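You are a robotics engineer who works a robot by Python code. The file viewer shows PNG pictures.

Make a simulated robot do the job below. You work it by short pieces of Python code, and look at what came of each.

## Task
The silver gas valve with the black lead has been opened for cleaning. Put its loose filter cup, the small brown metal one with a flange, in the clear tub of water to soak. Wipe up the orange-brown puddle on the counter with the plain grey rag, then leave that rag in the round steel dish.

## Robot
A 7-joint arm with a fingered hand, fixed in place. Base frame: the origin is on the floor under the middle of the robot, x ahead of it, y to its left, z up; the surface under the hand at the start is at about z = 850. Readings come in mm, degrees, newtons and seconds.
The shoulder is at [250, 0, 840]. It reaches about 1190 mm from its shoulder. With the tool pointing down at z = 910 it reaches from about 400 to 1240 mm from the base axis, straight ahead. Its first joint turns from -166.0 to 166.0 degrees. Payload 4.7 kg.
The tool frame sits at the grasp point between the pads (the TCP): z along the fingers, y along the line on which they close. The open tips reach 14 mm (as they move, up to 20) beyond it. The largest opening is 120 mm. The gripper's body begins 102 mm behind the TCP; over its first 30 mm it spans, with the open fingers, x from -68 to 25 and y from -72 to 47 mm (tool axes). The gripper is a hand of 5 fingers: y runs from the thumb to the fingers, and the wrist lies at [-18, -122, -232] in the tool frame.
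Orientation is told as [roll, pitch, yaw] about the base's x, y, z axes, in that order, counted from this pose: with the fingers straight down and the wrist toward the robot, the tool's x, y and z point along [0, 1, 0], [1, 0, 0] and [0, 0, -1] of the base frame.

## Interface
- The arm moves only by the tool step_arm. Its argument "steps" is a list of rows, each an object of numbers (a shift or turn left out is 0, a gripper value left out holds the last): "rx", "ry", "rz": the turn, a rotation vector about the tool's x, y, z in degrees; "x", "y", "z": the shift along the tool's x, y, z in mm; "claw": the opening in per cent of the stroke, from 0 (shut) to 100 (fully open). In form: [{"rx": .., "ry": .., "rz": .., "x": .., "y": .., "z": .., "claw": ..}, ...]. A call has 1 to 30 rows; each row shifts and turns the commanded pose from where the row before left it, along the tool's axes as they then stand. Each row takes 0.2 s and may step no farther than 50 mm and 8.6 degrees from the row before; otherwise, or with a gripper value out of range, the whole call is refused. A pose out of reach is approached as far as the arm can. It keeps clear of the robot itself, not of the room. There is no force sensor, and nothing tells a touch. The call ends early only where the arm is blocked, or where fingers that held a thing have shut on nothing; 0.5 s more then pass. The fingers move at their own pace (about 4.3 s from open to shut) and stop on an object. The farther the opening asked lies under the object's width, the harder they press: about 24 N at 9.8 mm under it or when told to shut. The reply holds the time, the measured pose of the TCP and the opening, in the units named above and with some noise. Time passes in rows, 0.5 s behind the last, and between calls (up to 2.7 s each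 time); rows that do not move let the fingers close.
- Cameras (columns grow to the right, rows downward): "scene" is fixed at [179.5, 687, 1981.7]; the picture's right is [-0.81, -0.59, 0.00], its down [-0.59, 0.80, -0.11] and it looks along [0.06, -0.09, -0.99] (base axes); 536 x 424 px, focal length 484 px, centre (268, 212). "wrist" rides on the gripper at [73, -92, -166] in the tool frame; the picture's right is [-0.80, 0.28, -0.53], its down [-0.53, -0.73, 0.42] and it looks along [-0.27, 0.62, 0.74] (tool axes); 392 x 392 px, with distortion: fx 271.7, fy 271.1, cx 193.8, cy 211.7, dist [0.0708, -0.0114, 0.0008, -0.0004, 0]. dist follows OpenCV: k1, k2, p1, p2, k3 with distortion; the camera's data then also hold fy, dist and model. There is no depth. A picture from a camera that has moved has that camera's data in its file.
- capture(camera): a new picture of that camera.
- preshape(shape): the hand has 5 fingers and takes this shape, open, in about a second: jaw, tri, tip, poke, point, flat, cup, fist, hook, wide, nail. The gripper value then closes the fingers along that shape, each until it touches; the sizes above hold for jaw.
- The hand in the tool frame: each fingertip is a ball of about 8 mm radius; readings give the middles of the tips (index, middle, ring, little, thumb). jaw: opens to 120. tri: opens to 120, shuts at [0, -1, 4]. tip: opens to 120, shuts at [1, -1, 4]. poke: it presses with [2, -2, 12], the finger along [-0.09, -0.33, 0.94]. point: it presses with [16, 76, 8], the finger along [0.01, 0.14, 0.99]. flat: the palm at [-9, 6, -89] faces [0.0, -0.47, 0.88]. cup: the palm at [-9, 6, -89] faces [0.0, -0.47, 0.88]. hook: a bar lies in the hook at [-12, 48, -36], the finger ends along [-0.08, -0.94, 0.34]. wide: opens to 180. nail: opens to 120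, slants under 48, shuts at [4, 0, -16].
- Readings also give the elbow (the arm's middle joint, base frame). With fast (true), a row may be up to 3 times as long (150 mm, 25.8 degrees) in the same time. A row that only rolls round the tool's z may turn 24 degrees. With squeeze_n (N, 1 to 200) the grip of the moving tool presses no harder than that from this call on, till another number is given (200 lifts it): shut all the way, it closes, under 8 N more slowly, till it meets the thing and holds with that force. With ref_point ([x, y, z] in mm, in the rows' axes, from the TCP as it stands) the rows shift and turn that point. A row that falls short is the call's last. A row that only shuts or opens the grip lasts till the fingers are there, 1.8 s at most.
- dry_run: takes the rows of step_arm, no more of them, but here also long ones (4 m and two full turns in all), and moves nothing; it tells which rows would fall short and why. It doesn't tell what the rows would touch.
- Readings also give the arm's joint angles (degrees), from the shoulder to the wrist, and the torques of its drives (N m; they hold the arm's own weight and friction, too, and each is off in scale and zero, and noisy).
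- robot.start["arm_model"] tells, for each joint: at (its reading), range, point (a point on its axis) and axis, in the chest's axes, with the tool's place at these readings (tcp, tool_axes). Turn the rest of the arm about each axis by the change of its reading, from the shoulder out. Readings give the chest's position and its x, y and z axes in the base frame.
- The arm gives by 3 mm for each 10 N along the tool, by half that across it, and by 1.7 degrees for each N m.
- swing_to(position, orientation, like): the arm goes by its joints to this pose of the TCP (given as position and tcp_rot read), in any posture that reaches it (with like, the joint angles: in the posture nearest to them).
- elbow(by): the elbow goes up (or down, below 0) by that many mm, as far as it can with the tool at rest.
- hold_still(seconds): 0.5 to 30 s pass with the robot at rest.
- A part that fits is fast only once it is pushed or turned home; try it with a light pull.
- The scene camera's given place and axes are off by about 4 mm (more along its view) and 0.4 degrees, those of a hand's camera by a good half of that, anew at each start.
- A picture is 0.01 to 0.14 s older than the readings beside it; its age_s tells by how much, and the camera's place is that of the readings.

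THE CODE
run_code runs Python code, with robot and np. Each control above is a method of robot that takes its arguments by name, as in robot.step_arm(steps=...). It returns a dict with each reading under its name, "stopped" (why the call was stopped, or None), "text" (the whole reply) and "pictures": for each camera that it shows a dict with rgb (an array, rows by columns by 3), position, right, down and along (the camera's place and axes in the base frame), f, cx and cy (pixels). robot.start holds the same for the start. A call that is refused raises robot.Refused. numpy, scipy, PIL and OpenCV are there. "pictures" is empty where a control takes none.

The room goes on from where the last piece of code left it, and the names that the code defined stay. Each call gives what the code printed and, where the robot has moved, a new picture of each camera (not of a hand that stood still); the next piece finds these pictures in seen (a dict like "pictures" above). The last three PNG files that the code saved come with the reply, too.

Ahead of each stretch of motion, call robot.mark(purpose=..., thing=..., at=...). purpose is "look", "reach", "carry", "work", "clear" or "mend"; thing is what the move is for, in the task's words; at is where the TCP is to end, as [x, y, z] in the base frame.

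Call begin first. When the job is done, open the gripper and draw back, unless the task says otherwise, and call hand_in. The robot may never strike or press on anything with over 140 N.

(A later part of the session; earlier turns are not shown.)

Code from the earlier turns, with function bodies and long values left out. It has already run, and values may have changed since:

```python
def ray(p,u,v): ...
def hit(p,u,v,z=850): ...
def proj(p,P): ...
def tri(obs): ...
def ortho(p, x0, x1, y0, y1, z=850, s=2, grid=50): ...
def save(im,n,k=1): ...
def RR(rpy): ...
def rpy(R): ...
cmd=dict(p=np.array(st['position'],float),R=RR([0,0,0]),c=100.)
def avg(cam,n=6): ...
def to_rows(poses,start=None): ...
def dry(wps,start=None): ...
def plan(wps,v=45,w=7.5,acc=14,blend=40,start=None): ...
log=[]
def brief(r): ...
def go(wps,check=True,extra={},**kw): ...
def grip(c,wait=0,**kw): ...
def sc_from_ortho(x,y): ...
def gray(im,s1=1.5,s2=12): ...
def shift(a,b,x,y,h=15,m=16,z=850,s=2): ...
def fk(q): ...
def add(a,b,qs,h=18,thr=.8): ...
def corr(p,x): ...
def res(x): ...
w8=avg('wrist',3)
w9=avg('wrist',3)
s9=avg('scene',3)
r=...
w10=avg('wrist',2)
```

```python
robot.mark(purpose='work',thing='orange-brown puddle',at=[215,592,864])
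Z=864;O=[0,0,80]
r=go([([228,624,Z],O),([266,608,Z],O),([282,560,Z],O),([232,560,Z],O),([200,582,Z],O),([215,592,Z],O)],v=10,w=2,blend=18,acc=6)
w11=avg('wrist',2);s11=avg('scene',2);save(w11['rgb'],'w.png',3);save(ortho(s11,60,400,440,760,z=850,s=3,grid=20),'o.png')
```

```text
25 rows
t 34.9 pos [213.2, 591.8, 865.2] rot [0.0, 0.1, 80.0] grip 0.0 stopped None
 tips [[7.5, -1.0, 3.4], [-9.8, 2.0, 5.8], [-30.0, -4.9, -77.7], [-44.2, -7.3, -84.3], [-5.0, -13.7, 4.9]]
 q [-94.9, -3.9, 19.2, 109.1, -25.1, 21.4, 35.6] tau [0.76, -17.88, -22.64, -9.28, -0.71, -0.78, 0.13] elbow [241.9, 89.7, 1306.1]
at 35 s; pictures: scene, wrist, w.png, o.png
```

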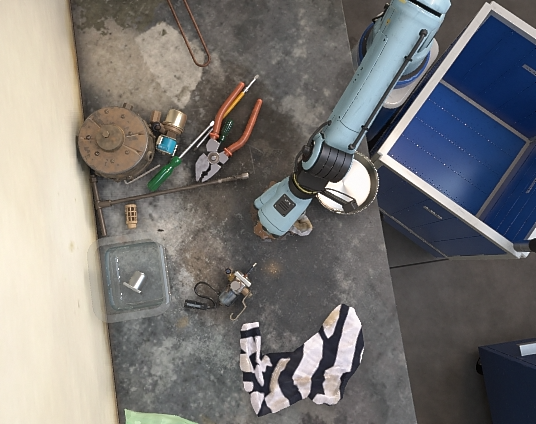

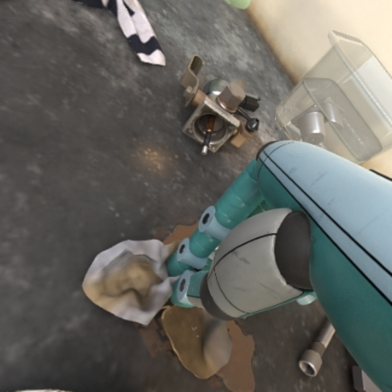

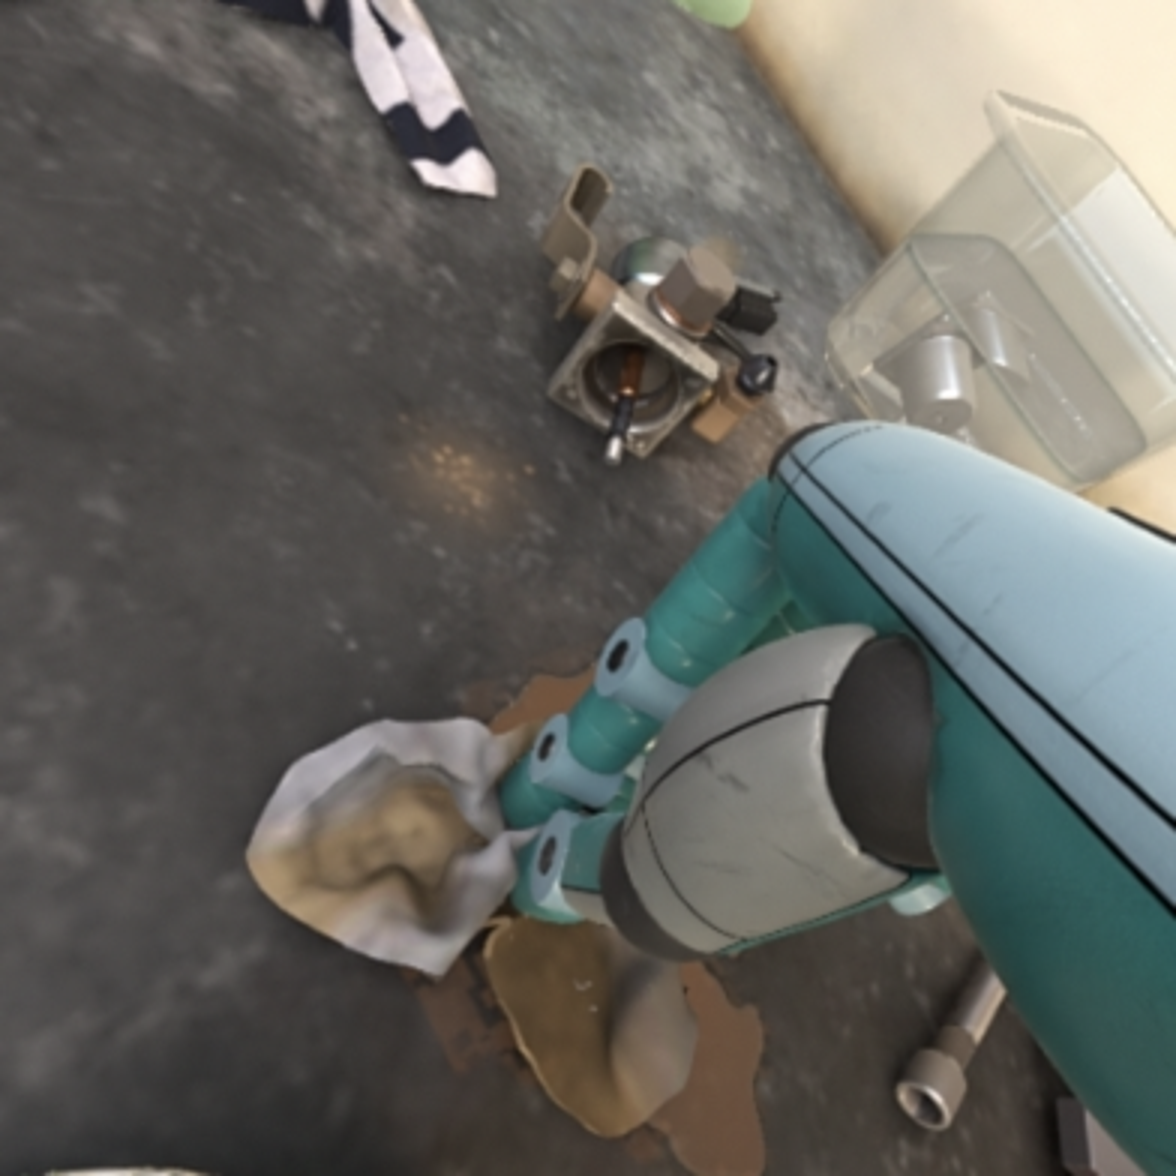

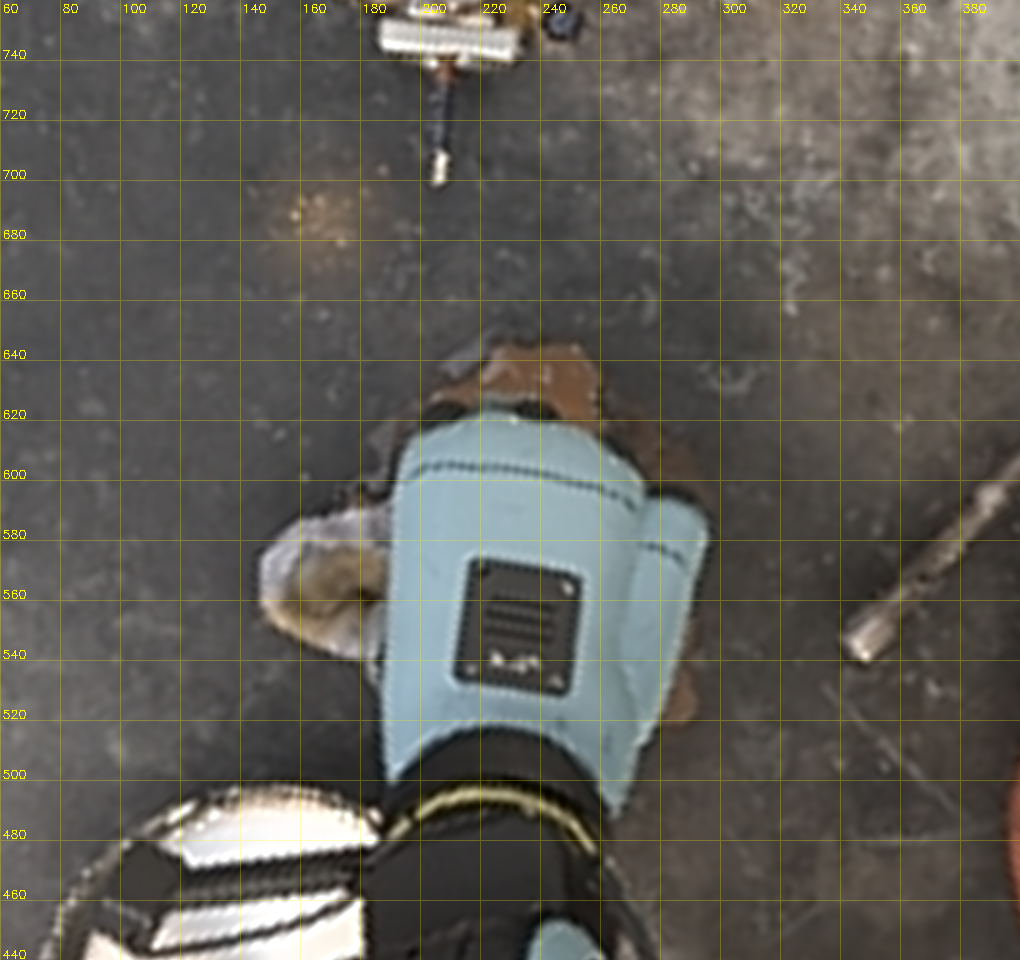

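```python
w12=avg('wrist',4);save(w12['rgb'][190:392,60:300],'w.png',5);save(ortho(w12,100,360,480,700,z=850,s=4.5,grid=20),'o.png')
```

```text
at 35 s; pictures: w.png, o.png
```

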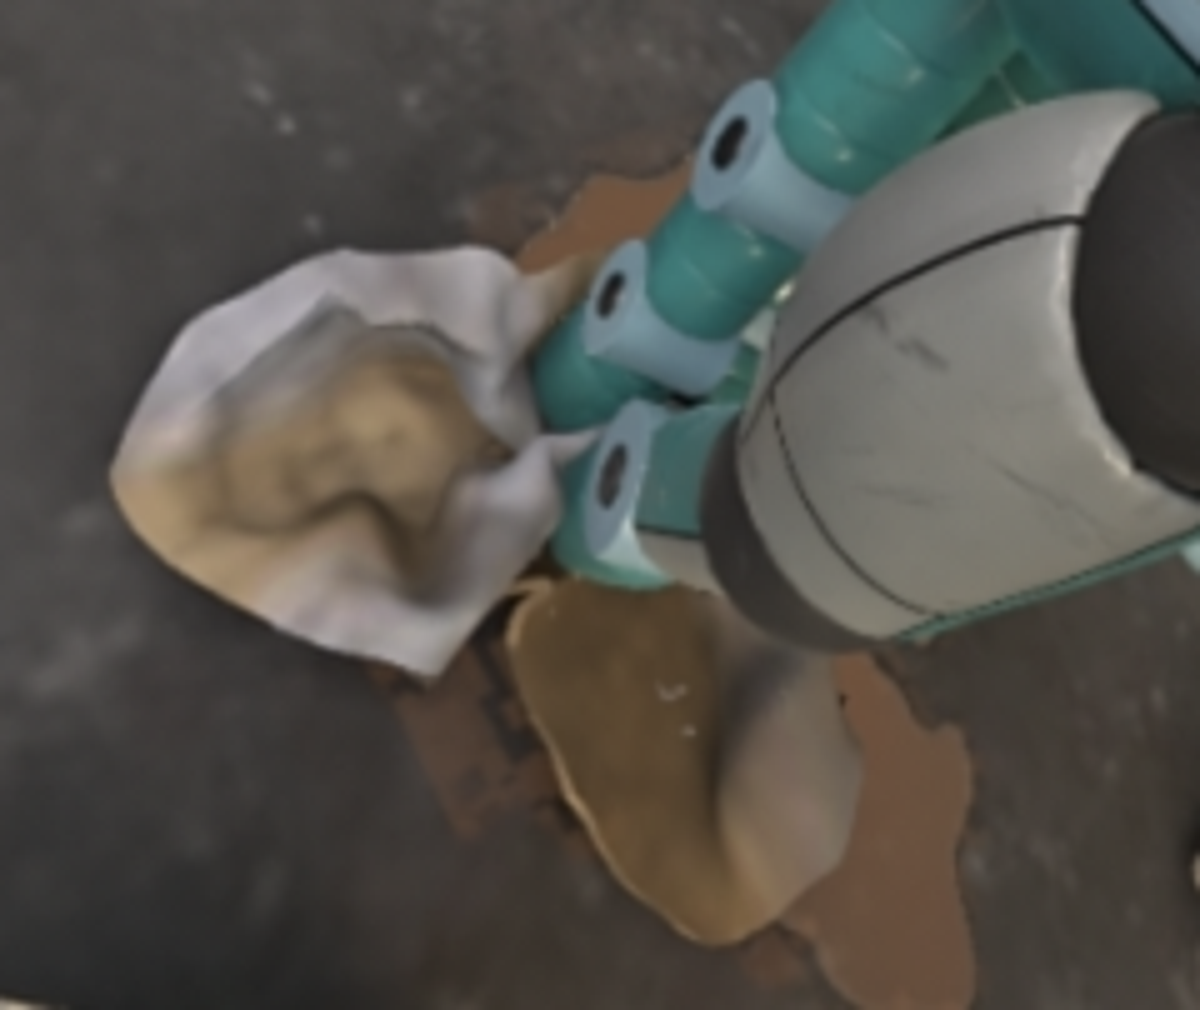

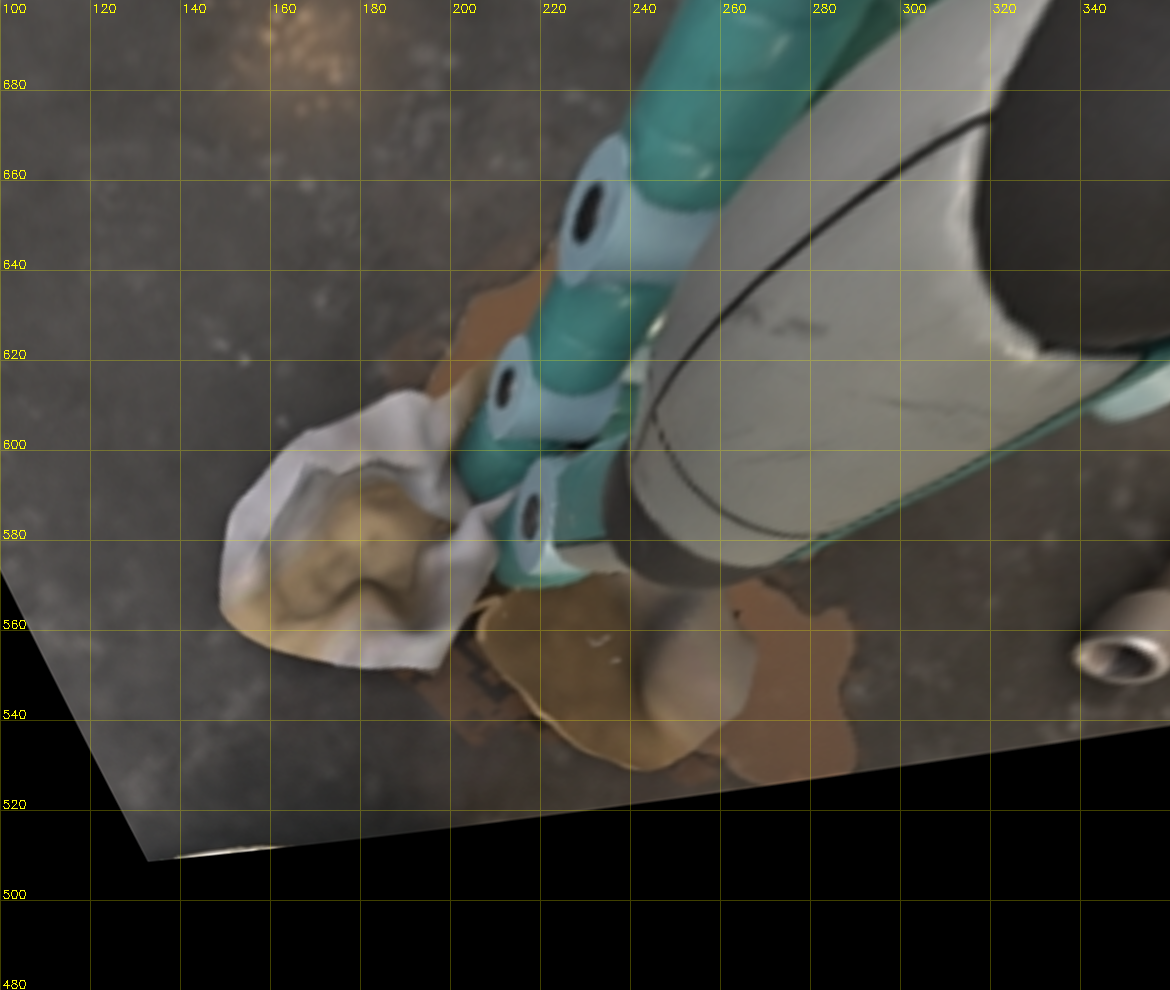

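```python
robot.mark(purpose='work',thing='orange-brown puddle',at=[215,592,864])
r=robot.hold_still(seconds=4);brief(r)
w13=avg('wrist',4);s13=avg('scene',3);save(w13['rgb'][190:392,60:300],'w.png',5);save(ortho(s13,60,400,440,760,z=850,s=3,grid=20),'o.png')
```

```text
t 38.9 pos [213.5, 591.9, 865.2] rot [0.0, 0.0, 80.0] grip 0.0 stopped None
 tips [[7.5, -1.0, 3.4], [-9.8, 2.0, 5.8], [-30.0, -4.9, -77.7], [-44.2, -7.3, -84.3], [-5.0, -13.7, 4.9]]
 q [-94.9, -3.9, 19.2, 109.1, -25.2, 21.3, 35.7] tau [-0.04, -17.72, -22.7, -8.95, -0.59, -0.63, 0.0] elbow [241.9, 89.7, 1306.1]
at 39 s; pictures: scene, wrist, w.png, o.png
```

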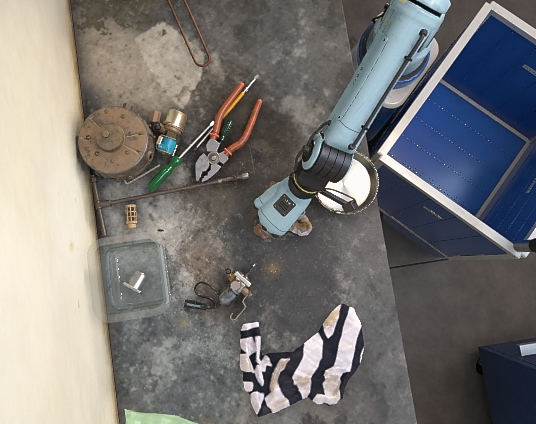

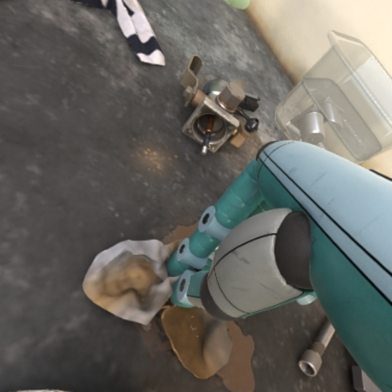

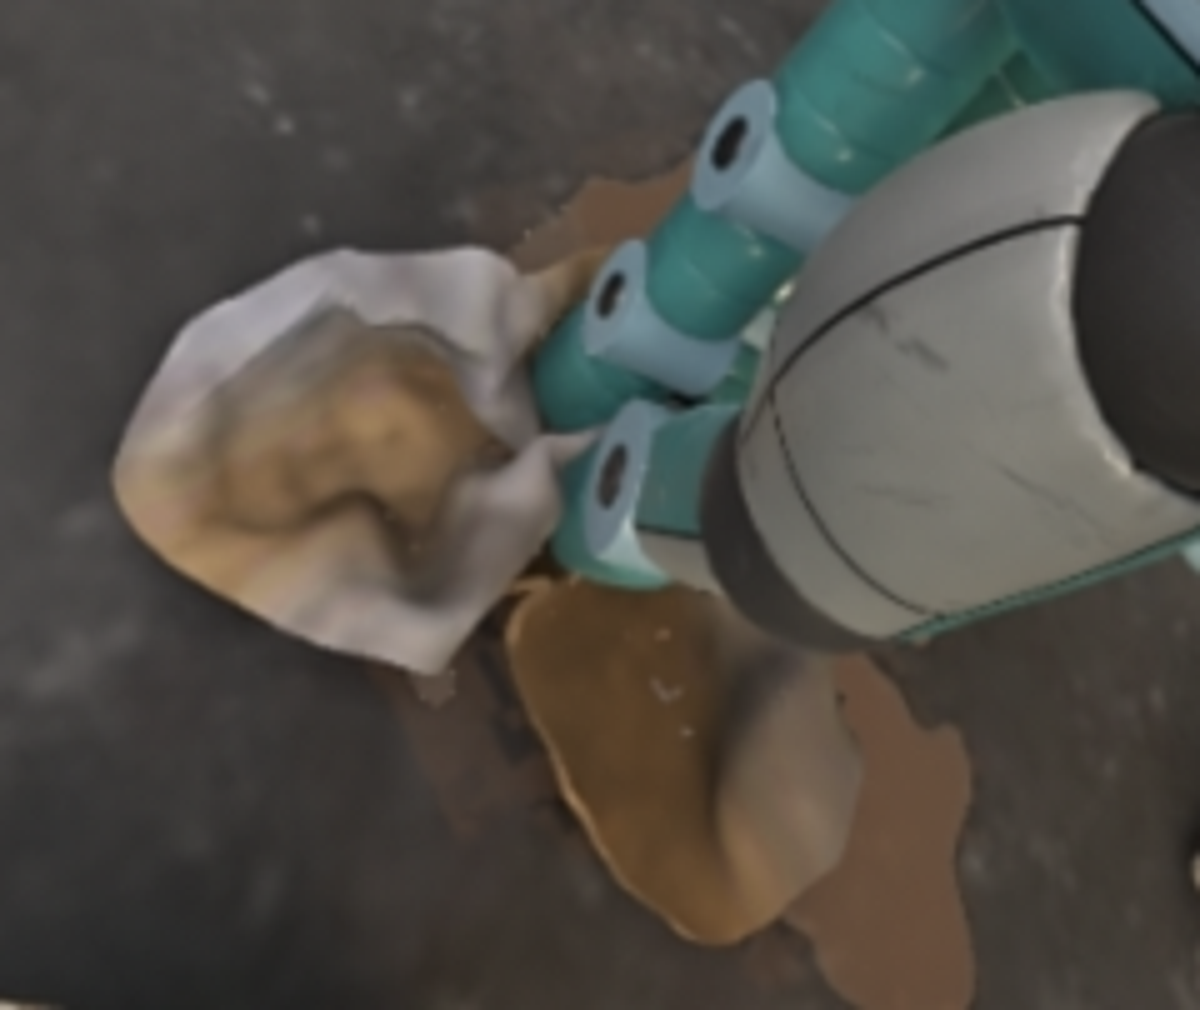

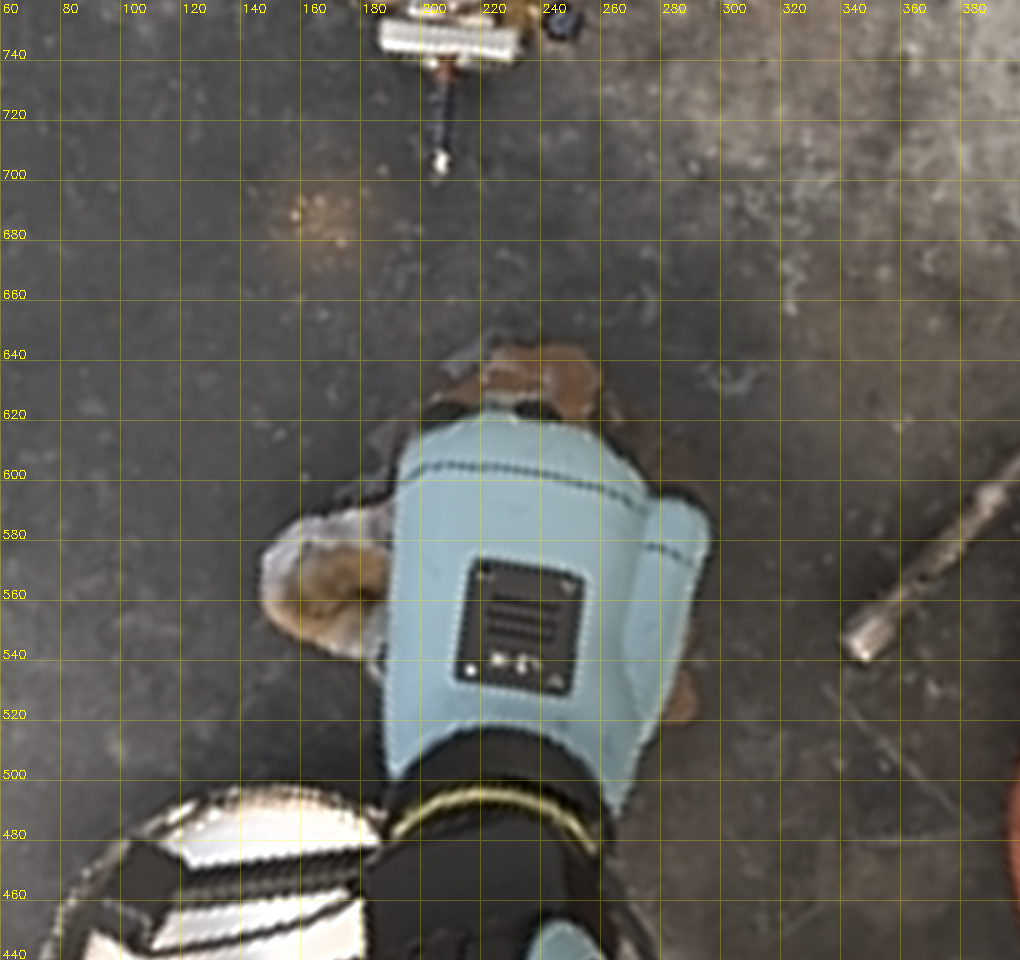

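```python
robot.mark(purpose='work',thing='orange-brown puddle',at=[286,540,864])
Z=864.5
r=go([([208,630,Z],O),([245,644,Z],O),([284,634,Z],O),([286,590,Z],O),([286,540,Z],O)],v=7.6,w=2,blend=18,acc=6)
w14=avg('wrist',3);s14=avg('scene',3);save(w14['rgb'],'w.png',3);save(ortho(s14,60,400,440,760,z=850,s=3,grid=20),'o.png');save(ortho(w14,140,400,460,700,z=850,s=4.2,grid=20),'o2.png')
```

```text
28 rows
t 45.0 pos [286.1, 540.9, 866.2] rot [0.0, -0.3, 80.0] grip 0.0 stopped None
 tips [[7.5, -1.0, 3.4], [-9.8, 2.0, 5.8], [-30.0, -4.9, -77.7], [-44.2, -7.3, -84.3], [-5.0, -13.7, 4.9]]
 q [-85.5, -9.3, 18.4, 116.5, -11.1, 17.5, 15.0] tau [-0.52, -15.53, -20.52, -8.36, -0.14, -0.41, 0.15] elbow [251.8, 41.1, 1315.8]
at 45 s; pictures: scene, wrist, w.png, o.png, o2.png
```

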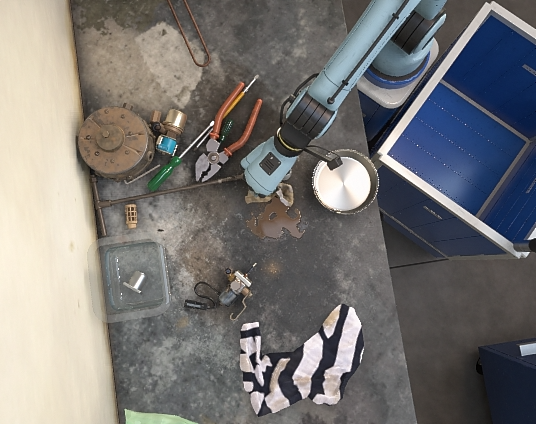

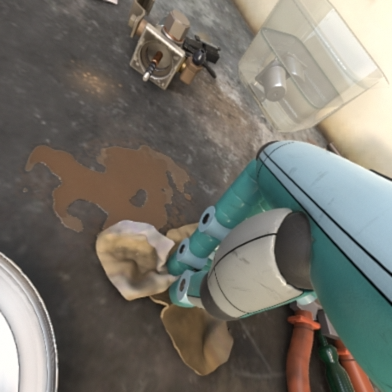

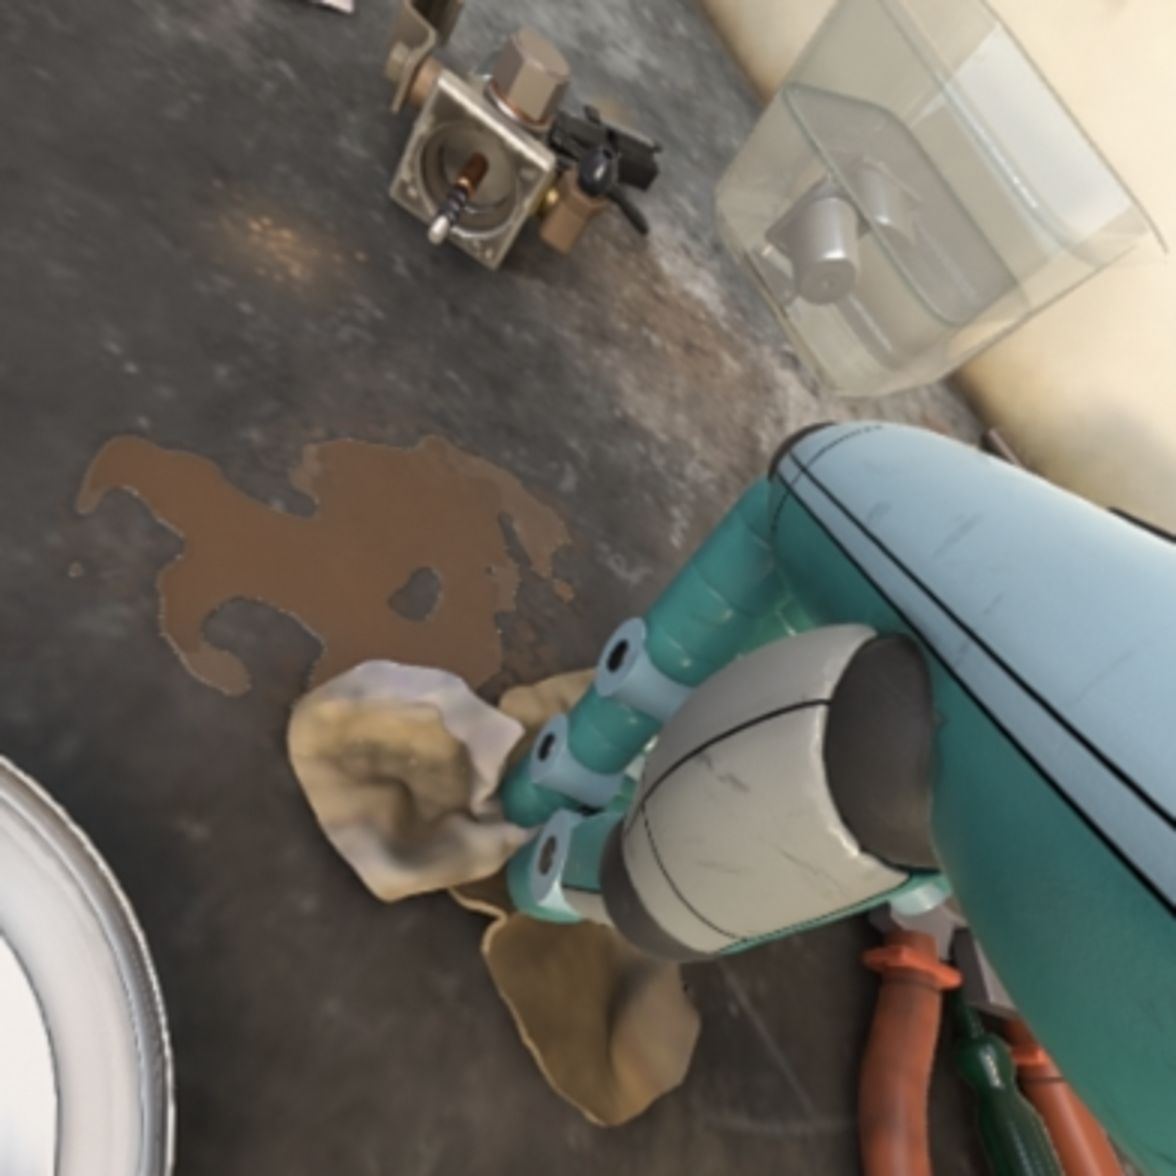

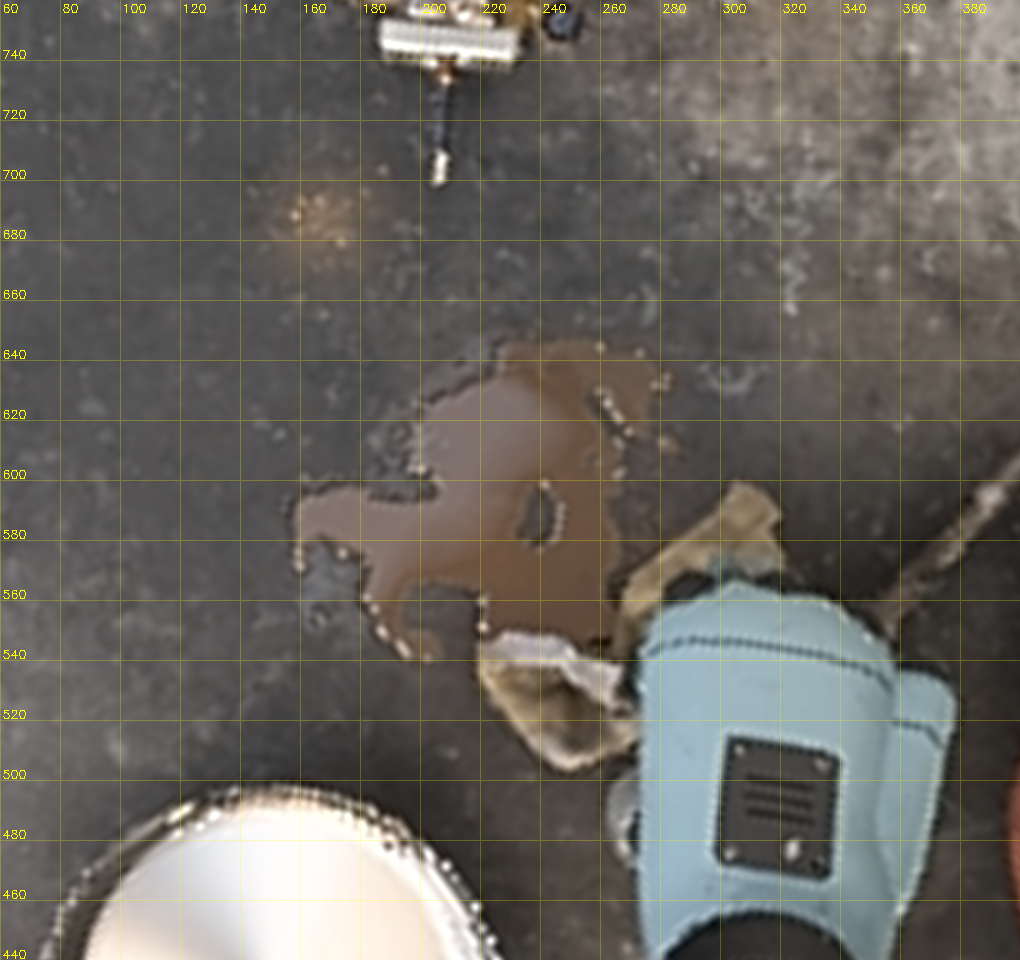

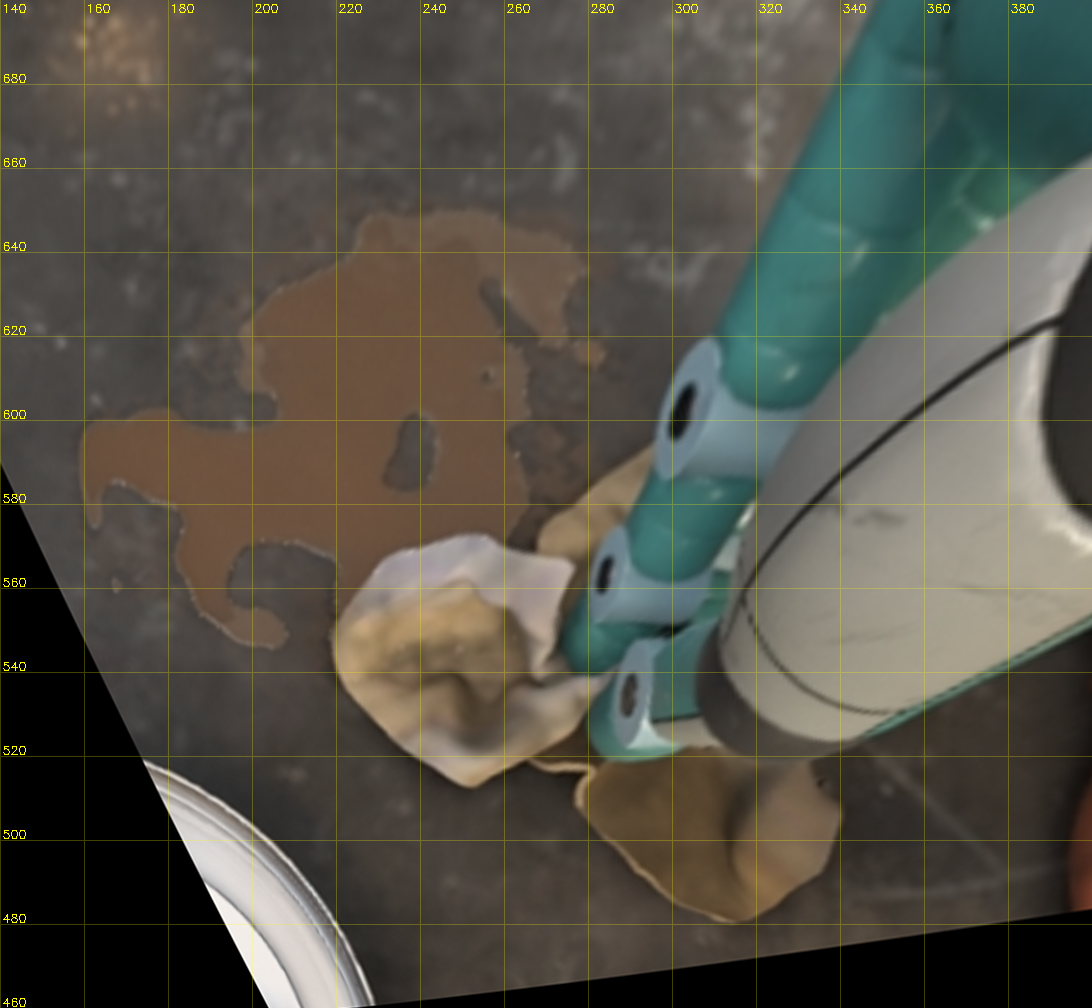

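```python
robot.mark(purpose='work',thing='orange-brown puddle',at=[226,562,864])
Z=865
r=go([([254,556,Z],O),([258,640,Z],O),([228,640,Z],O),([226,562,Z],O)],v=7.6,w=2,blend=14,acc=6)
w15=avg('wrist',3);s15=avg('scene',3);save(w15['rgb'],'w.png',3);save(ortho(s15,60,400,440,760,z=850,s=3,grid=20),'o.png');save(ortho(w15,110,370,460,700,z=850,s=4.2,grid=20),'o2.png')
```

```text
29 rows
t 51.2 pos [224.6, 562.3, 865.3] rot [0.0, -0.2, 80.0] grip 0.0 stopped None
 tips [[7.5, -1.0, 3.4], [-9.8, 2.0, 5.8], [-30.0, -4.9, -77.7], [-44.2, -7.3, -84.3], [-5.0, -13.7, 4.9]]
 q [-93.7, -6.6, 17.9, 114.0, -24.8, 19.9, 34.5] tau [0.01, -16.07, -21.22, -7.96, -0.09, -0.21, 0.05] elbow [247.3, 60.9, 1314.9]
at 51 s; pictures: scene, wrist, w.png, o.png, o2.png
```

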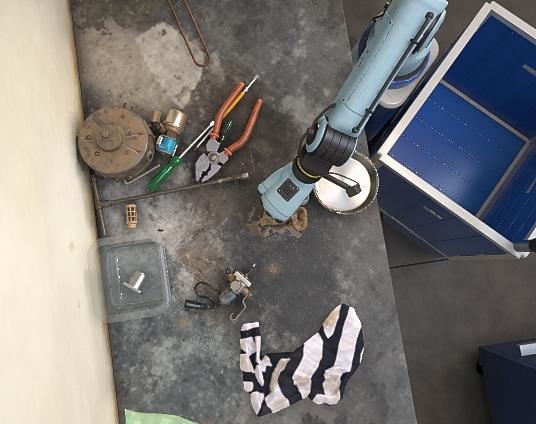

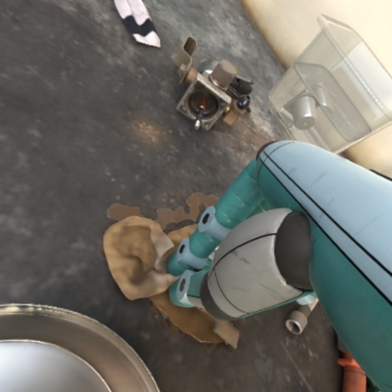

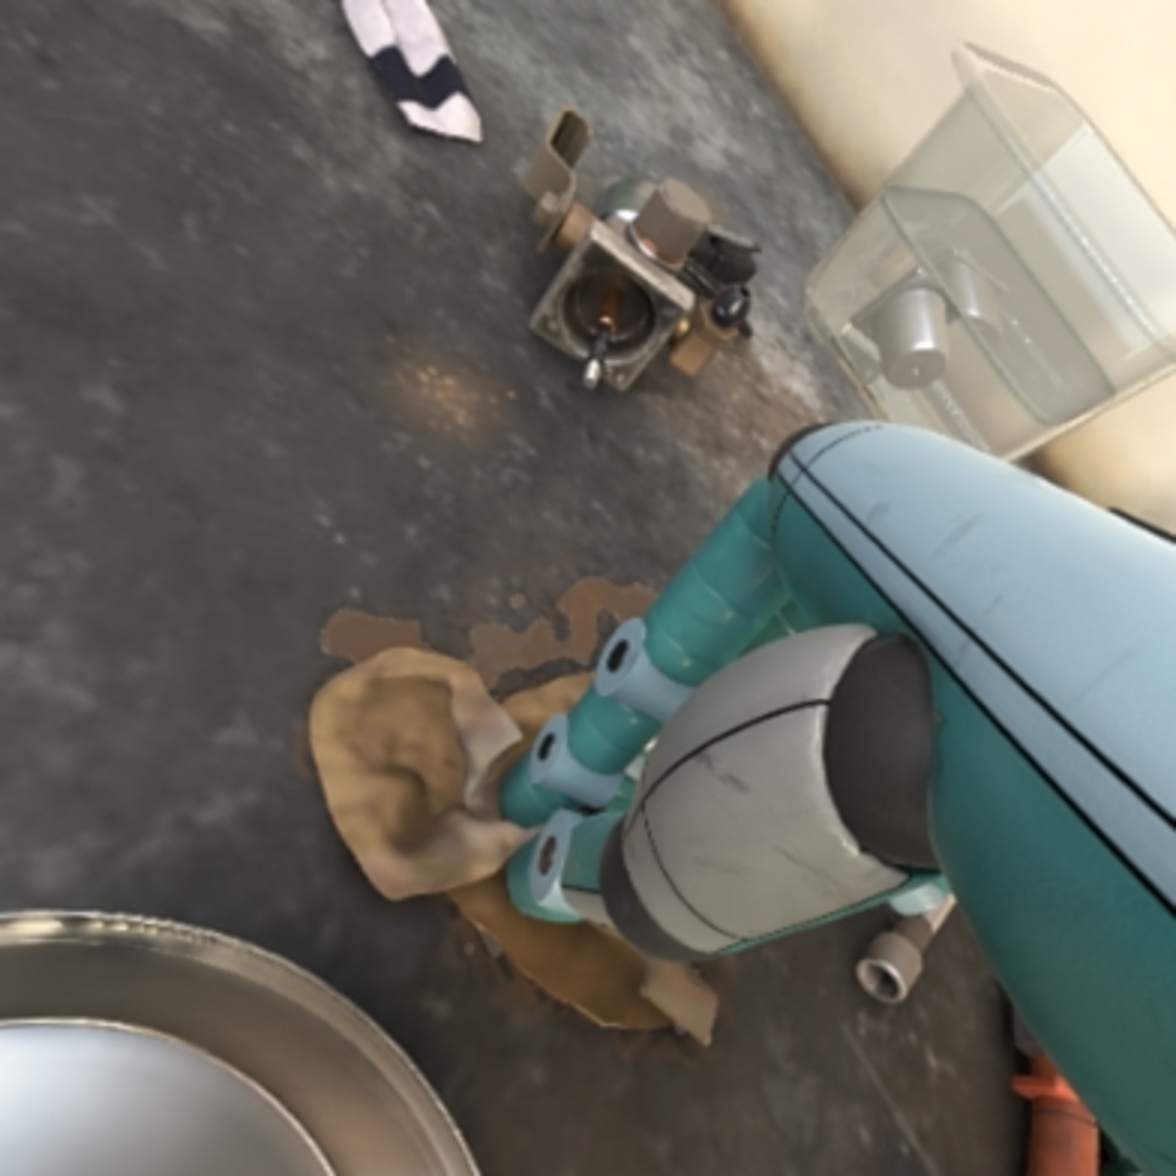

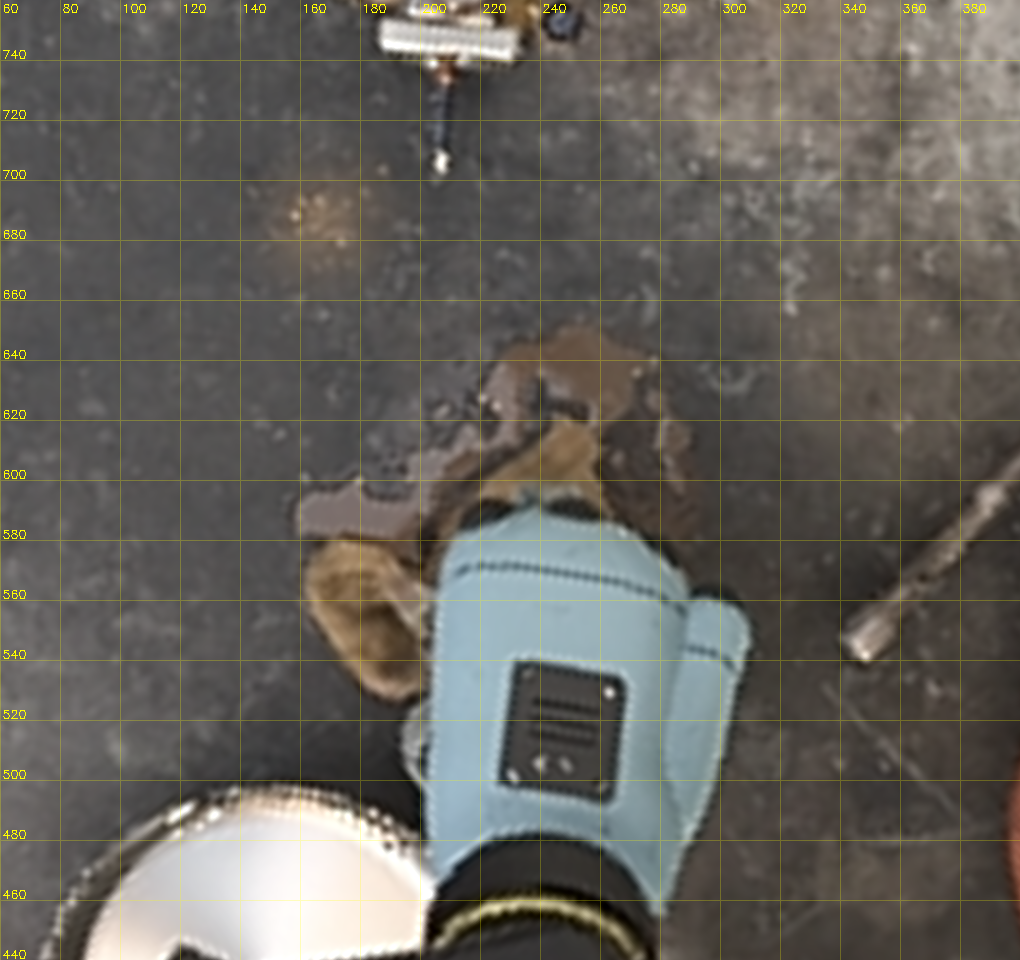

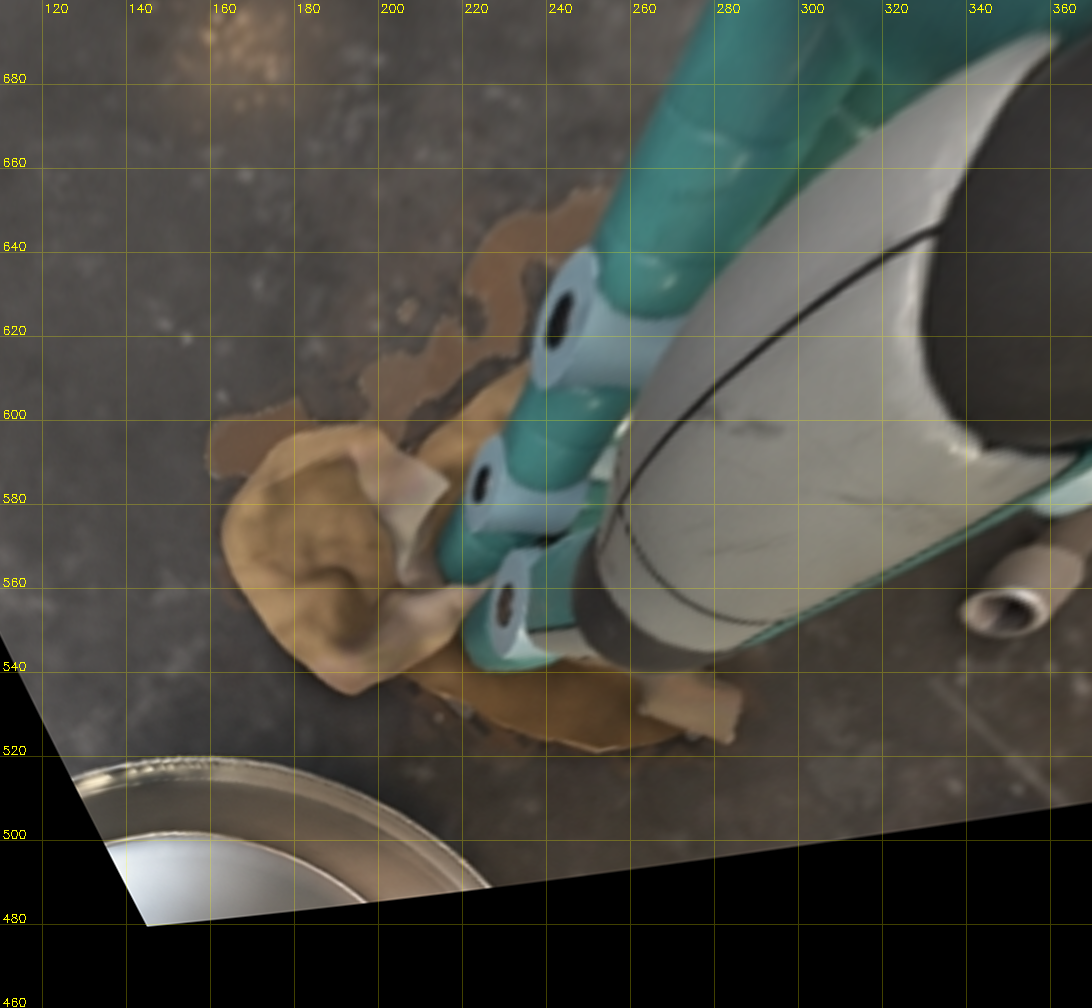

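```python
robot.mark(purpose='work',thing='orange-brown puddle',at=[288,545,866])
Z=866.3
r=go([([196,566,Z],O),([166,590,Z],O),([205,612,Z],O),([238,640,Z],O)],v=5.4,w=2,blend=14,acc=6)
r=go([([272,638,Z],O),([284,600,Z],O),([288,540,Z],O)],v=5,w=2,blend=14,acc=6)
w16=avg('wrist',3);s16=avg('scene',3);save(w16['rgb'],'w.png',3);save(ortho(s16,60,400,440,760,z=850,s=3,grid=20),'o.png');save(ortho(w16,110,370,460,700,z=850,s=4.2,grid=20),'o2.png')
```

```text
28 rows
t 57.2 pos [236.5, 640.8, 866.5] rot [-0.1, 0.0, 80.0] grip 0.0 stopped None
 tips [[7.5, -1.0, 3.4], [-9.8, 2.0, 5.8], [-30.0, -4.9, -77.7], [-44.2, -7.3, -84.3], [-5.0, -13.7, 4.9]]
 q [-91.9, 2.7, 16.5, 104.1, -19.8, 21.4, 28.0] tau [0.25, -21.94, -25.23, -9.74, -0.53, -1.0, 0.13] elbow [243.5, 131.6, 1300.1]
27 rows
t 63.0 pos [286.7, 539.9, 866.2] rot [-0.1, -0.1, 80.0] grip 0.0 stopped None
 tips [[7.5, -1.0, 3.4], [-9.8, 2.0, 5.8], [-30.0, -4.9, -77.7], [-44.2, -7.3, -84.3], [-5.0, -13.7, 4.9]]
 q [-85.5, -8.8, 17.3, 117.1, -10.9, 17.6, 14.7] tau [-0.09, -16.94, -23.26, -10.2, -0.01, -1.0, 0.1] elbow [252.5, 41.3, 1317.6]
at 63 s; pictures: scene, wrist, w.png, o.png, o2.png
```

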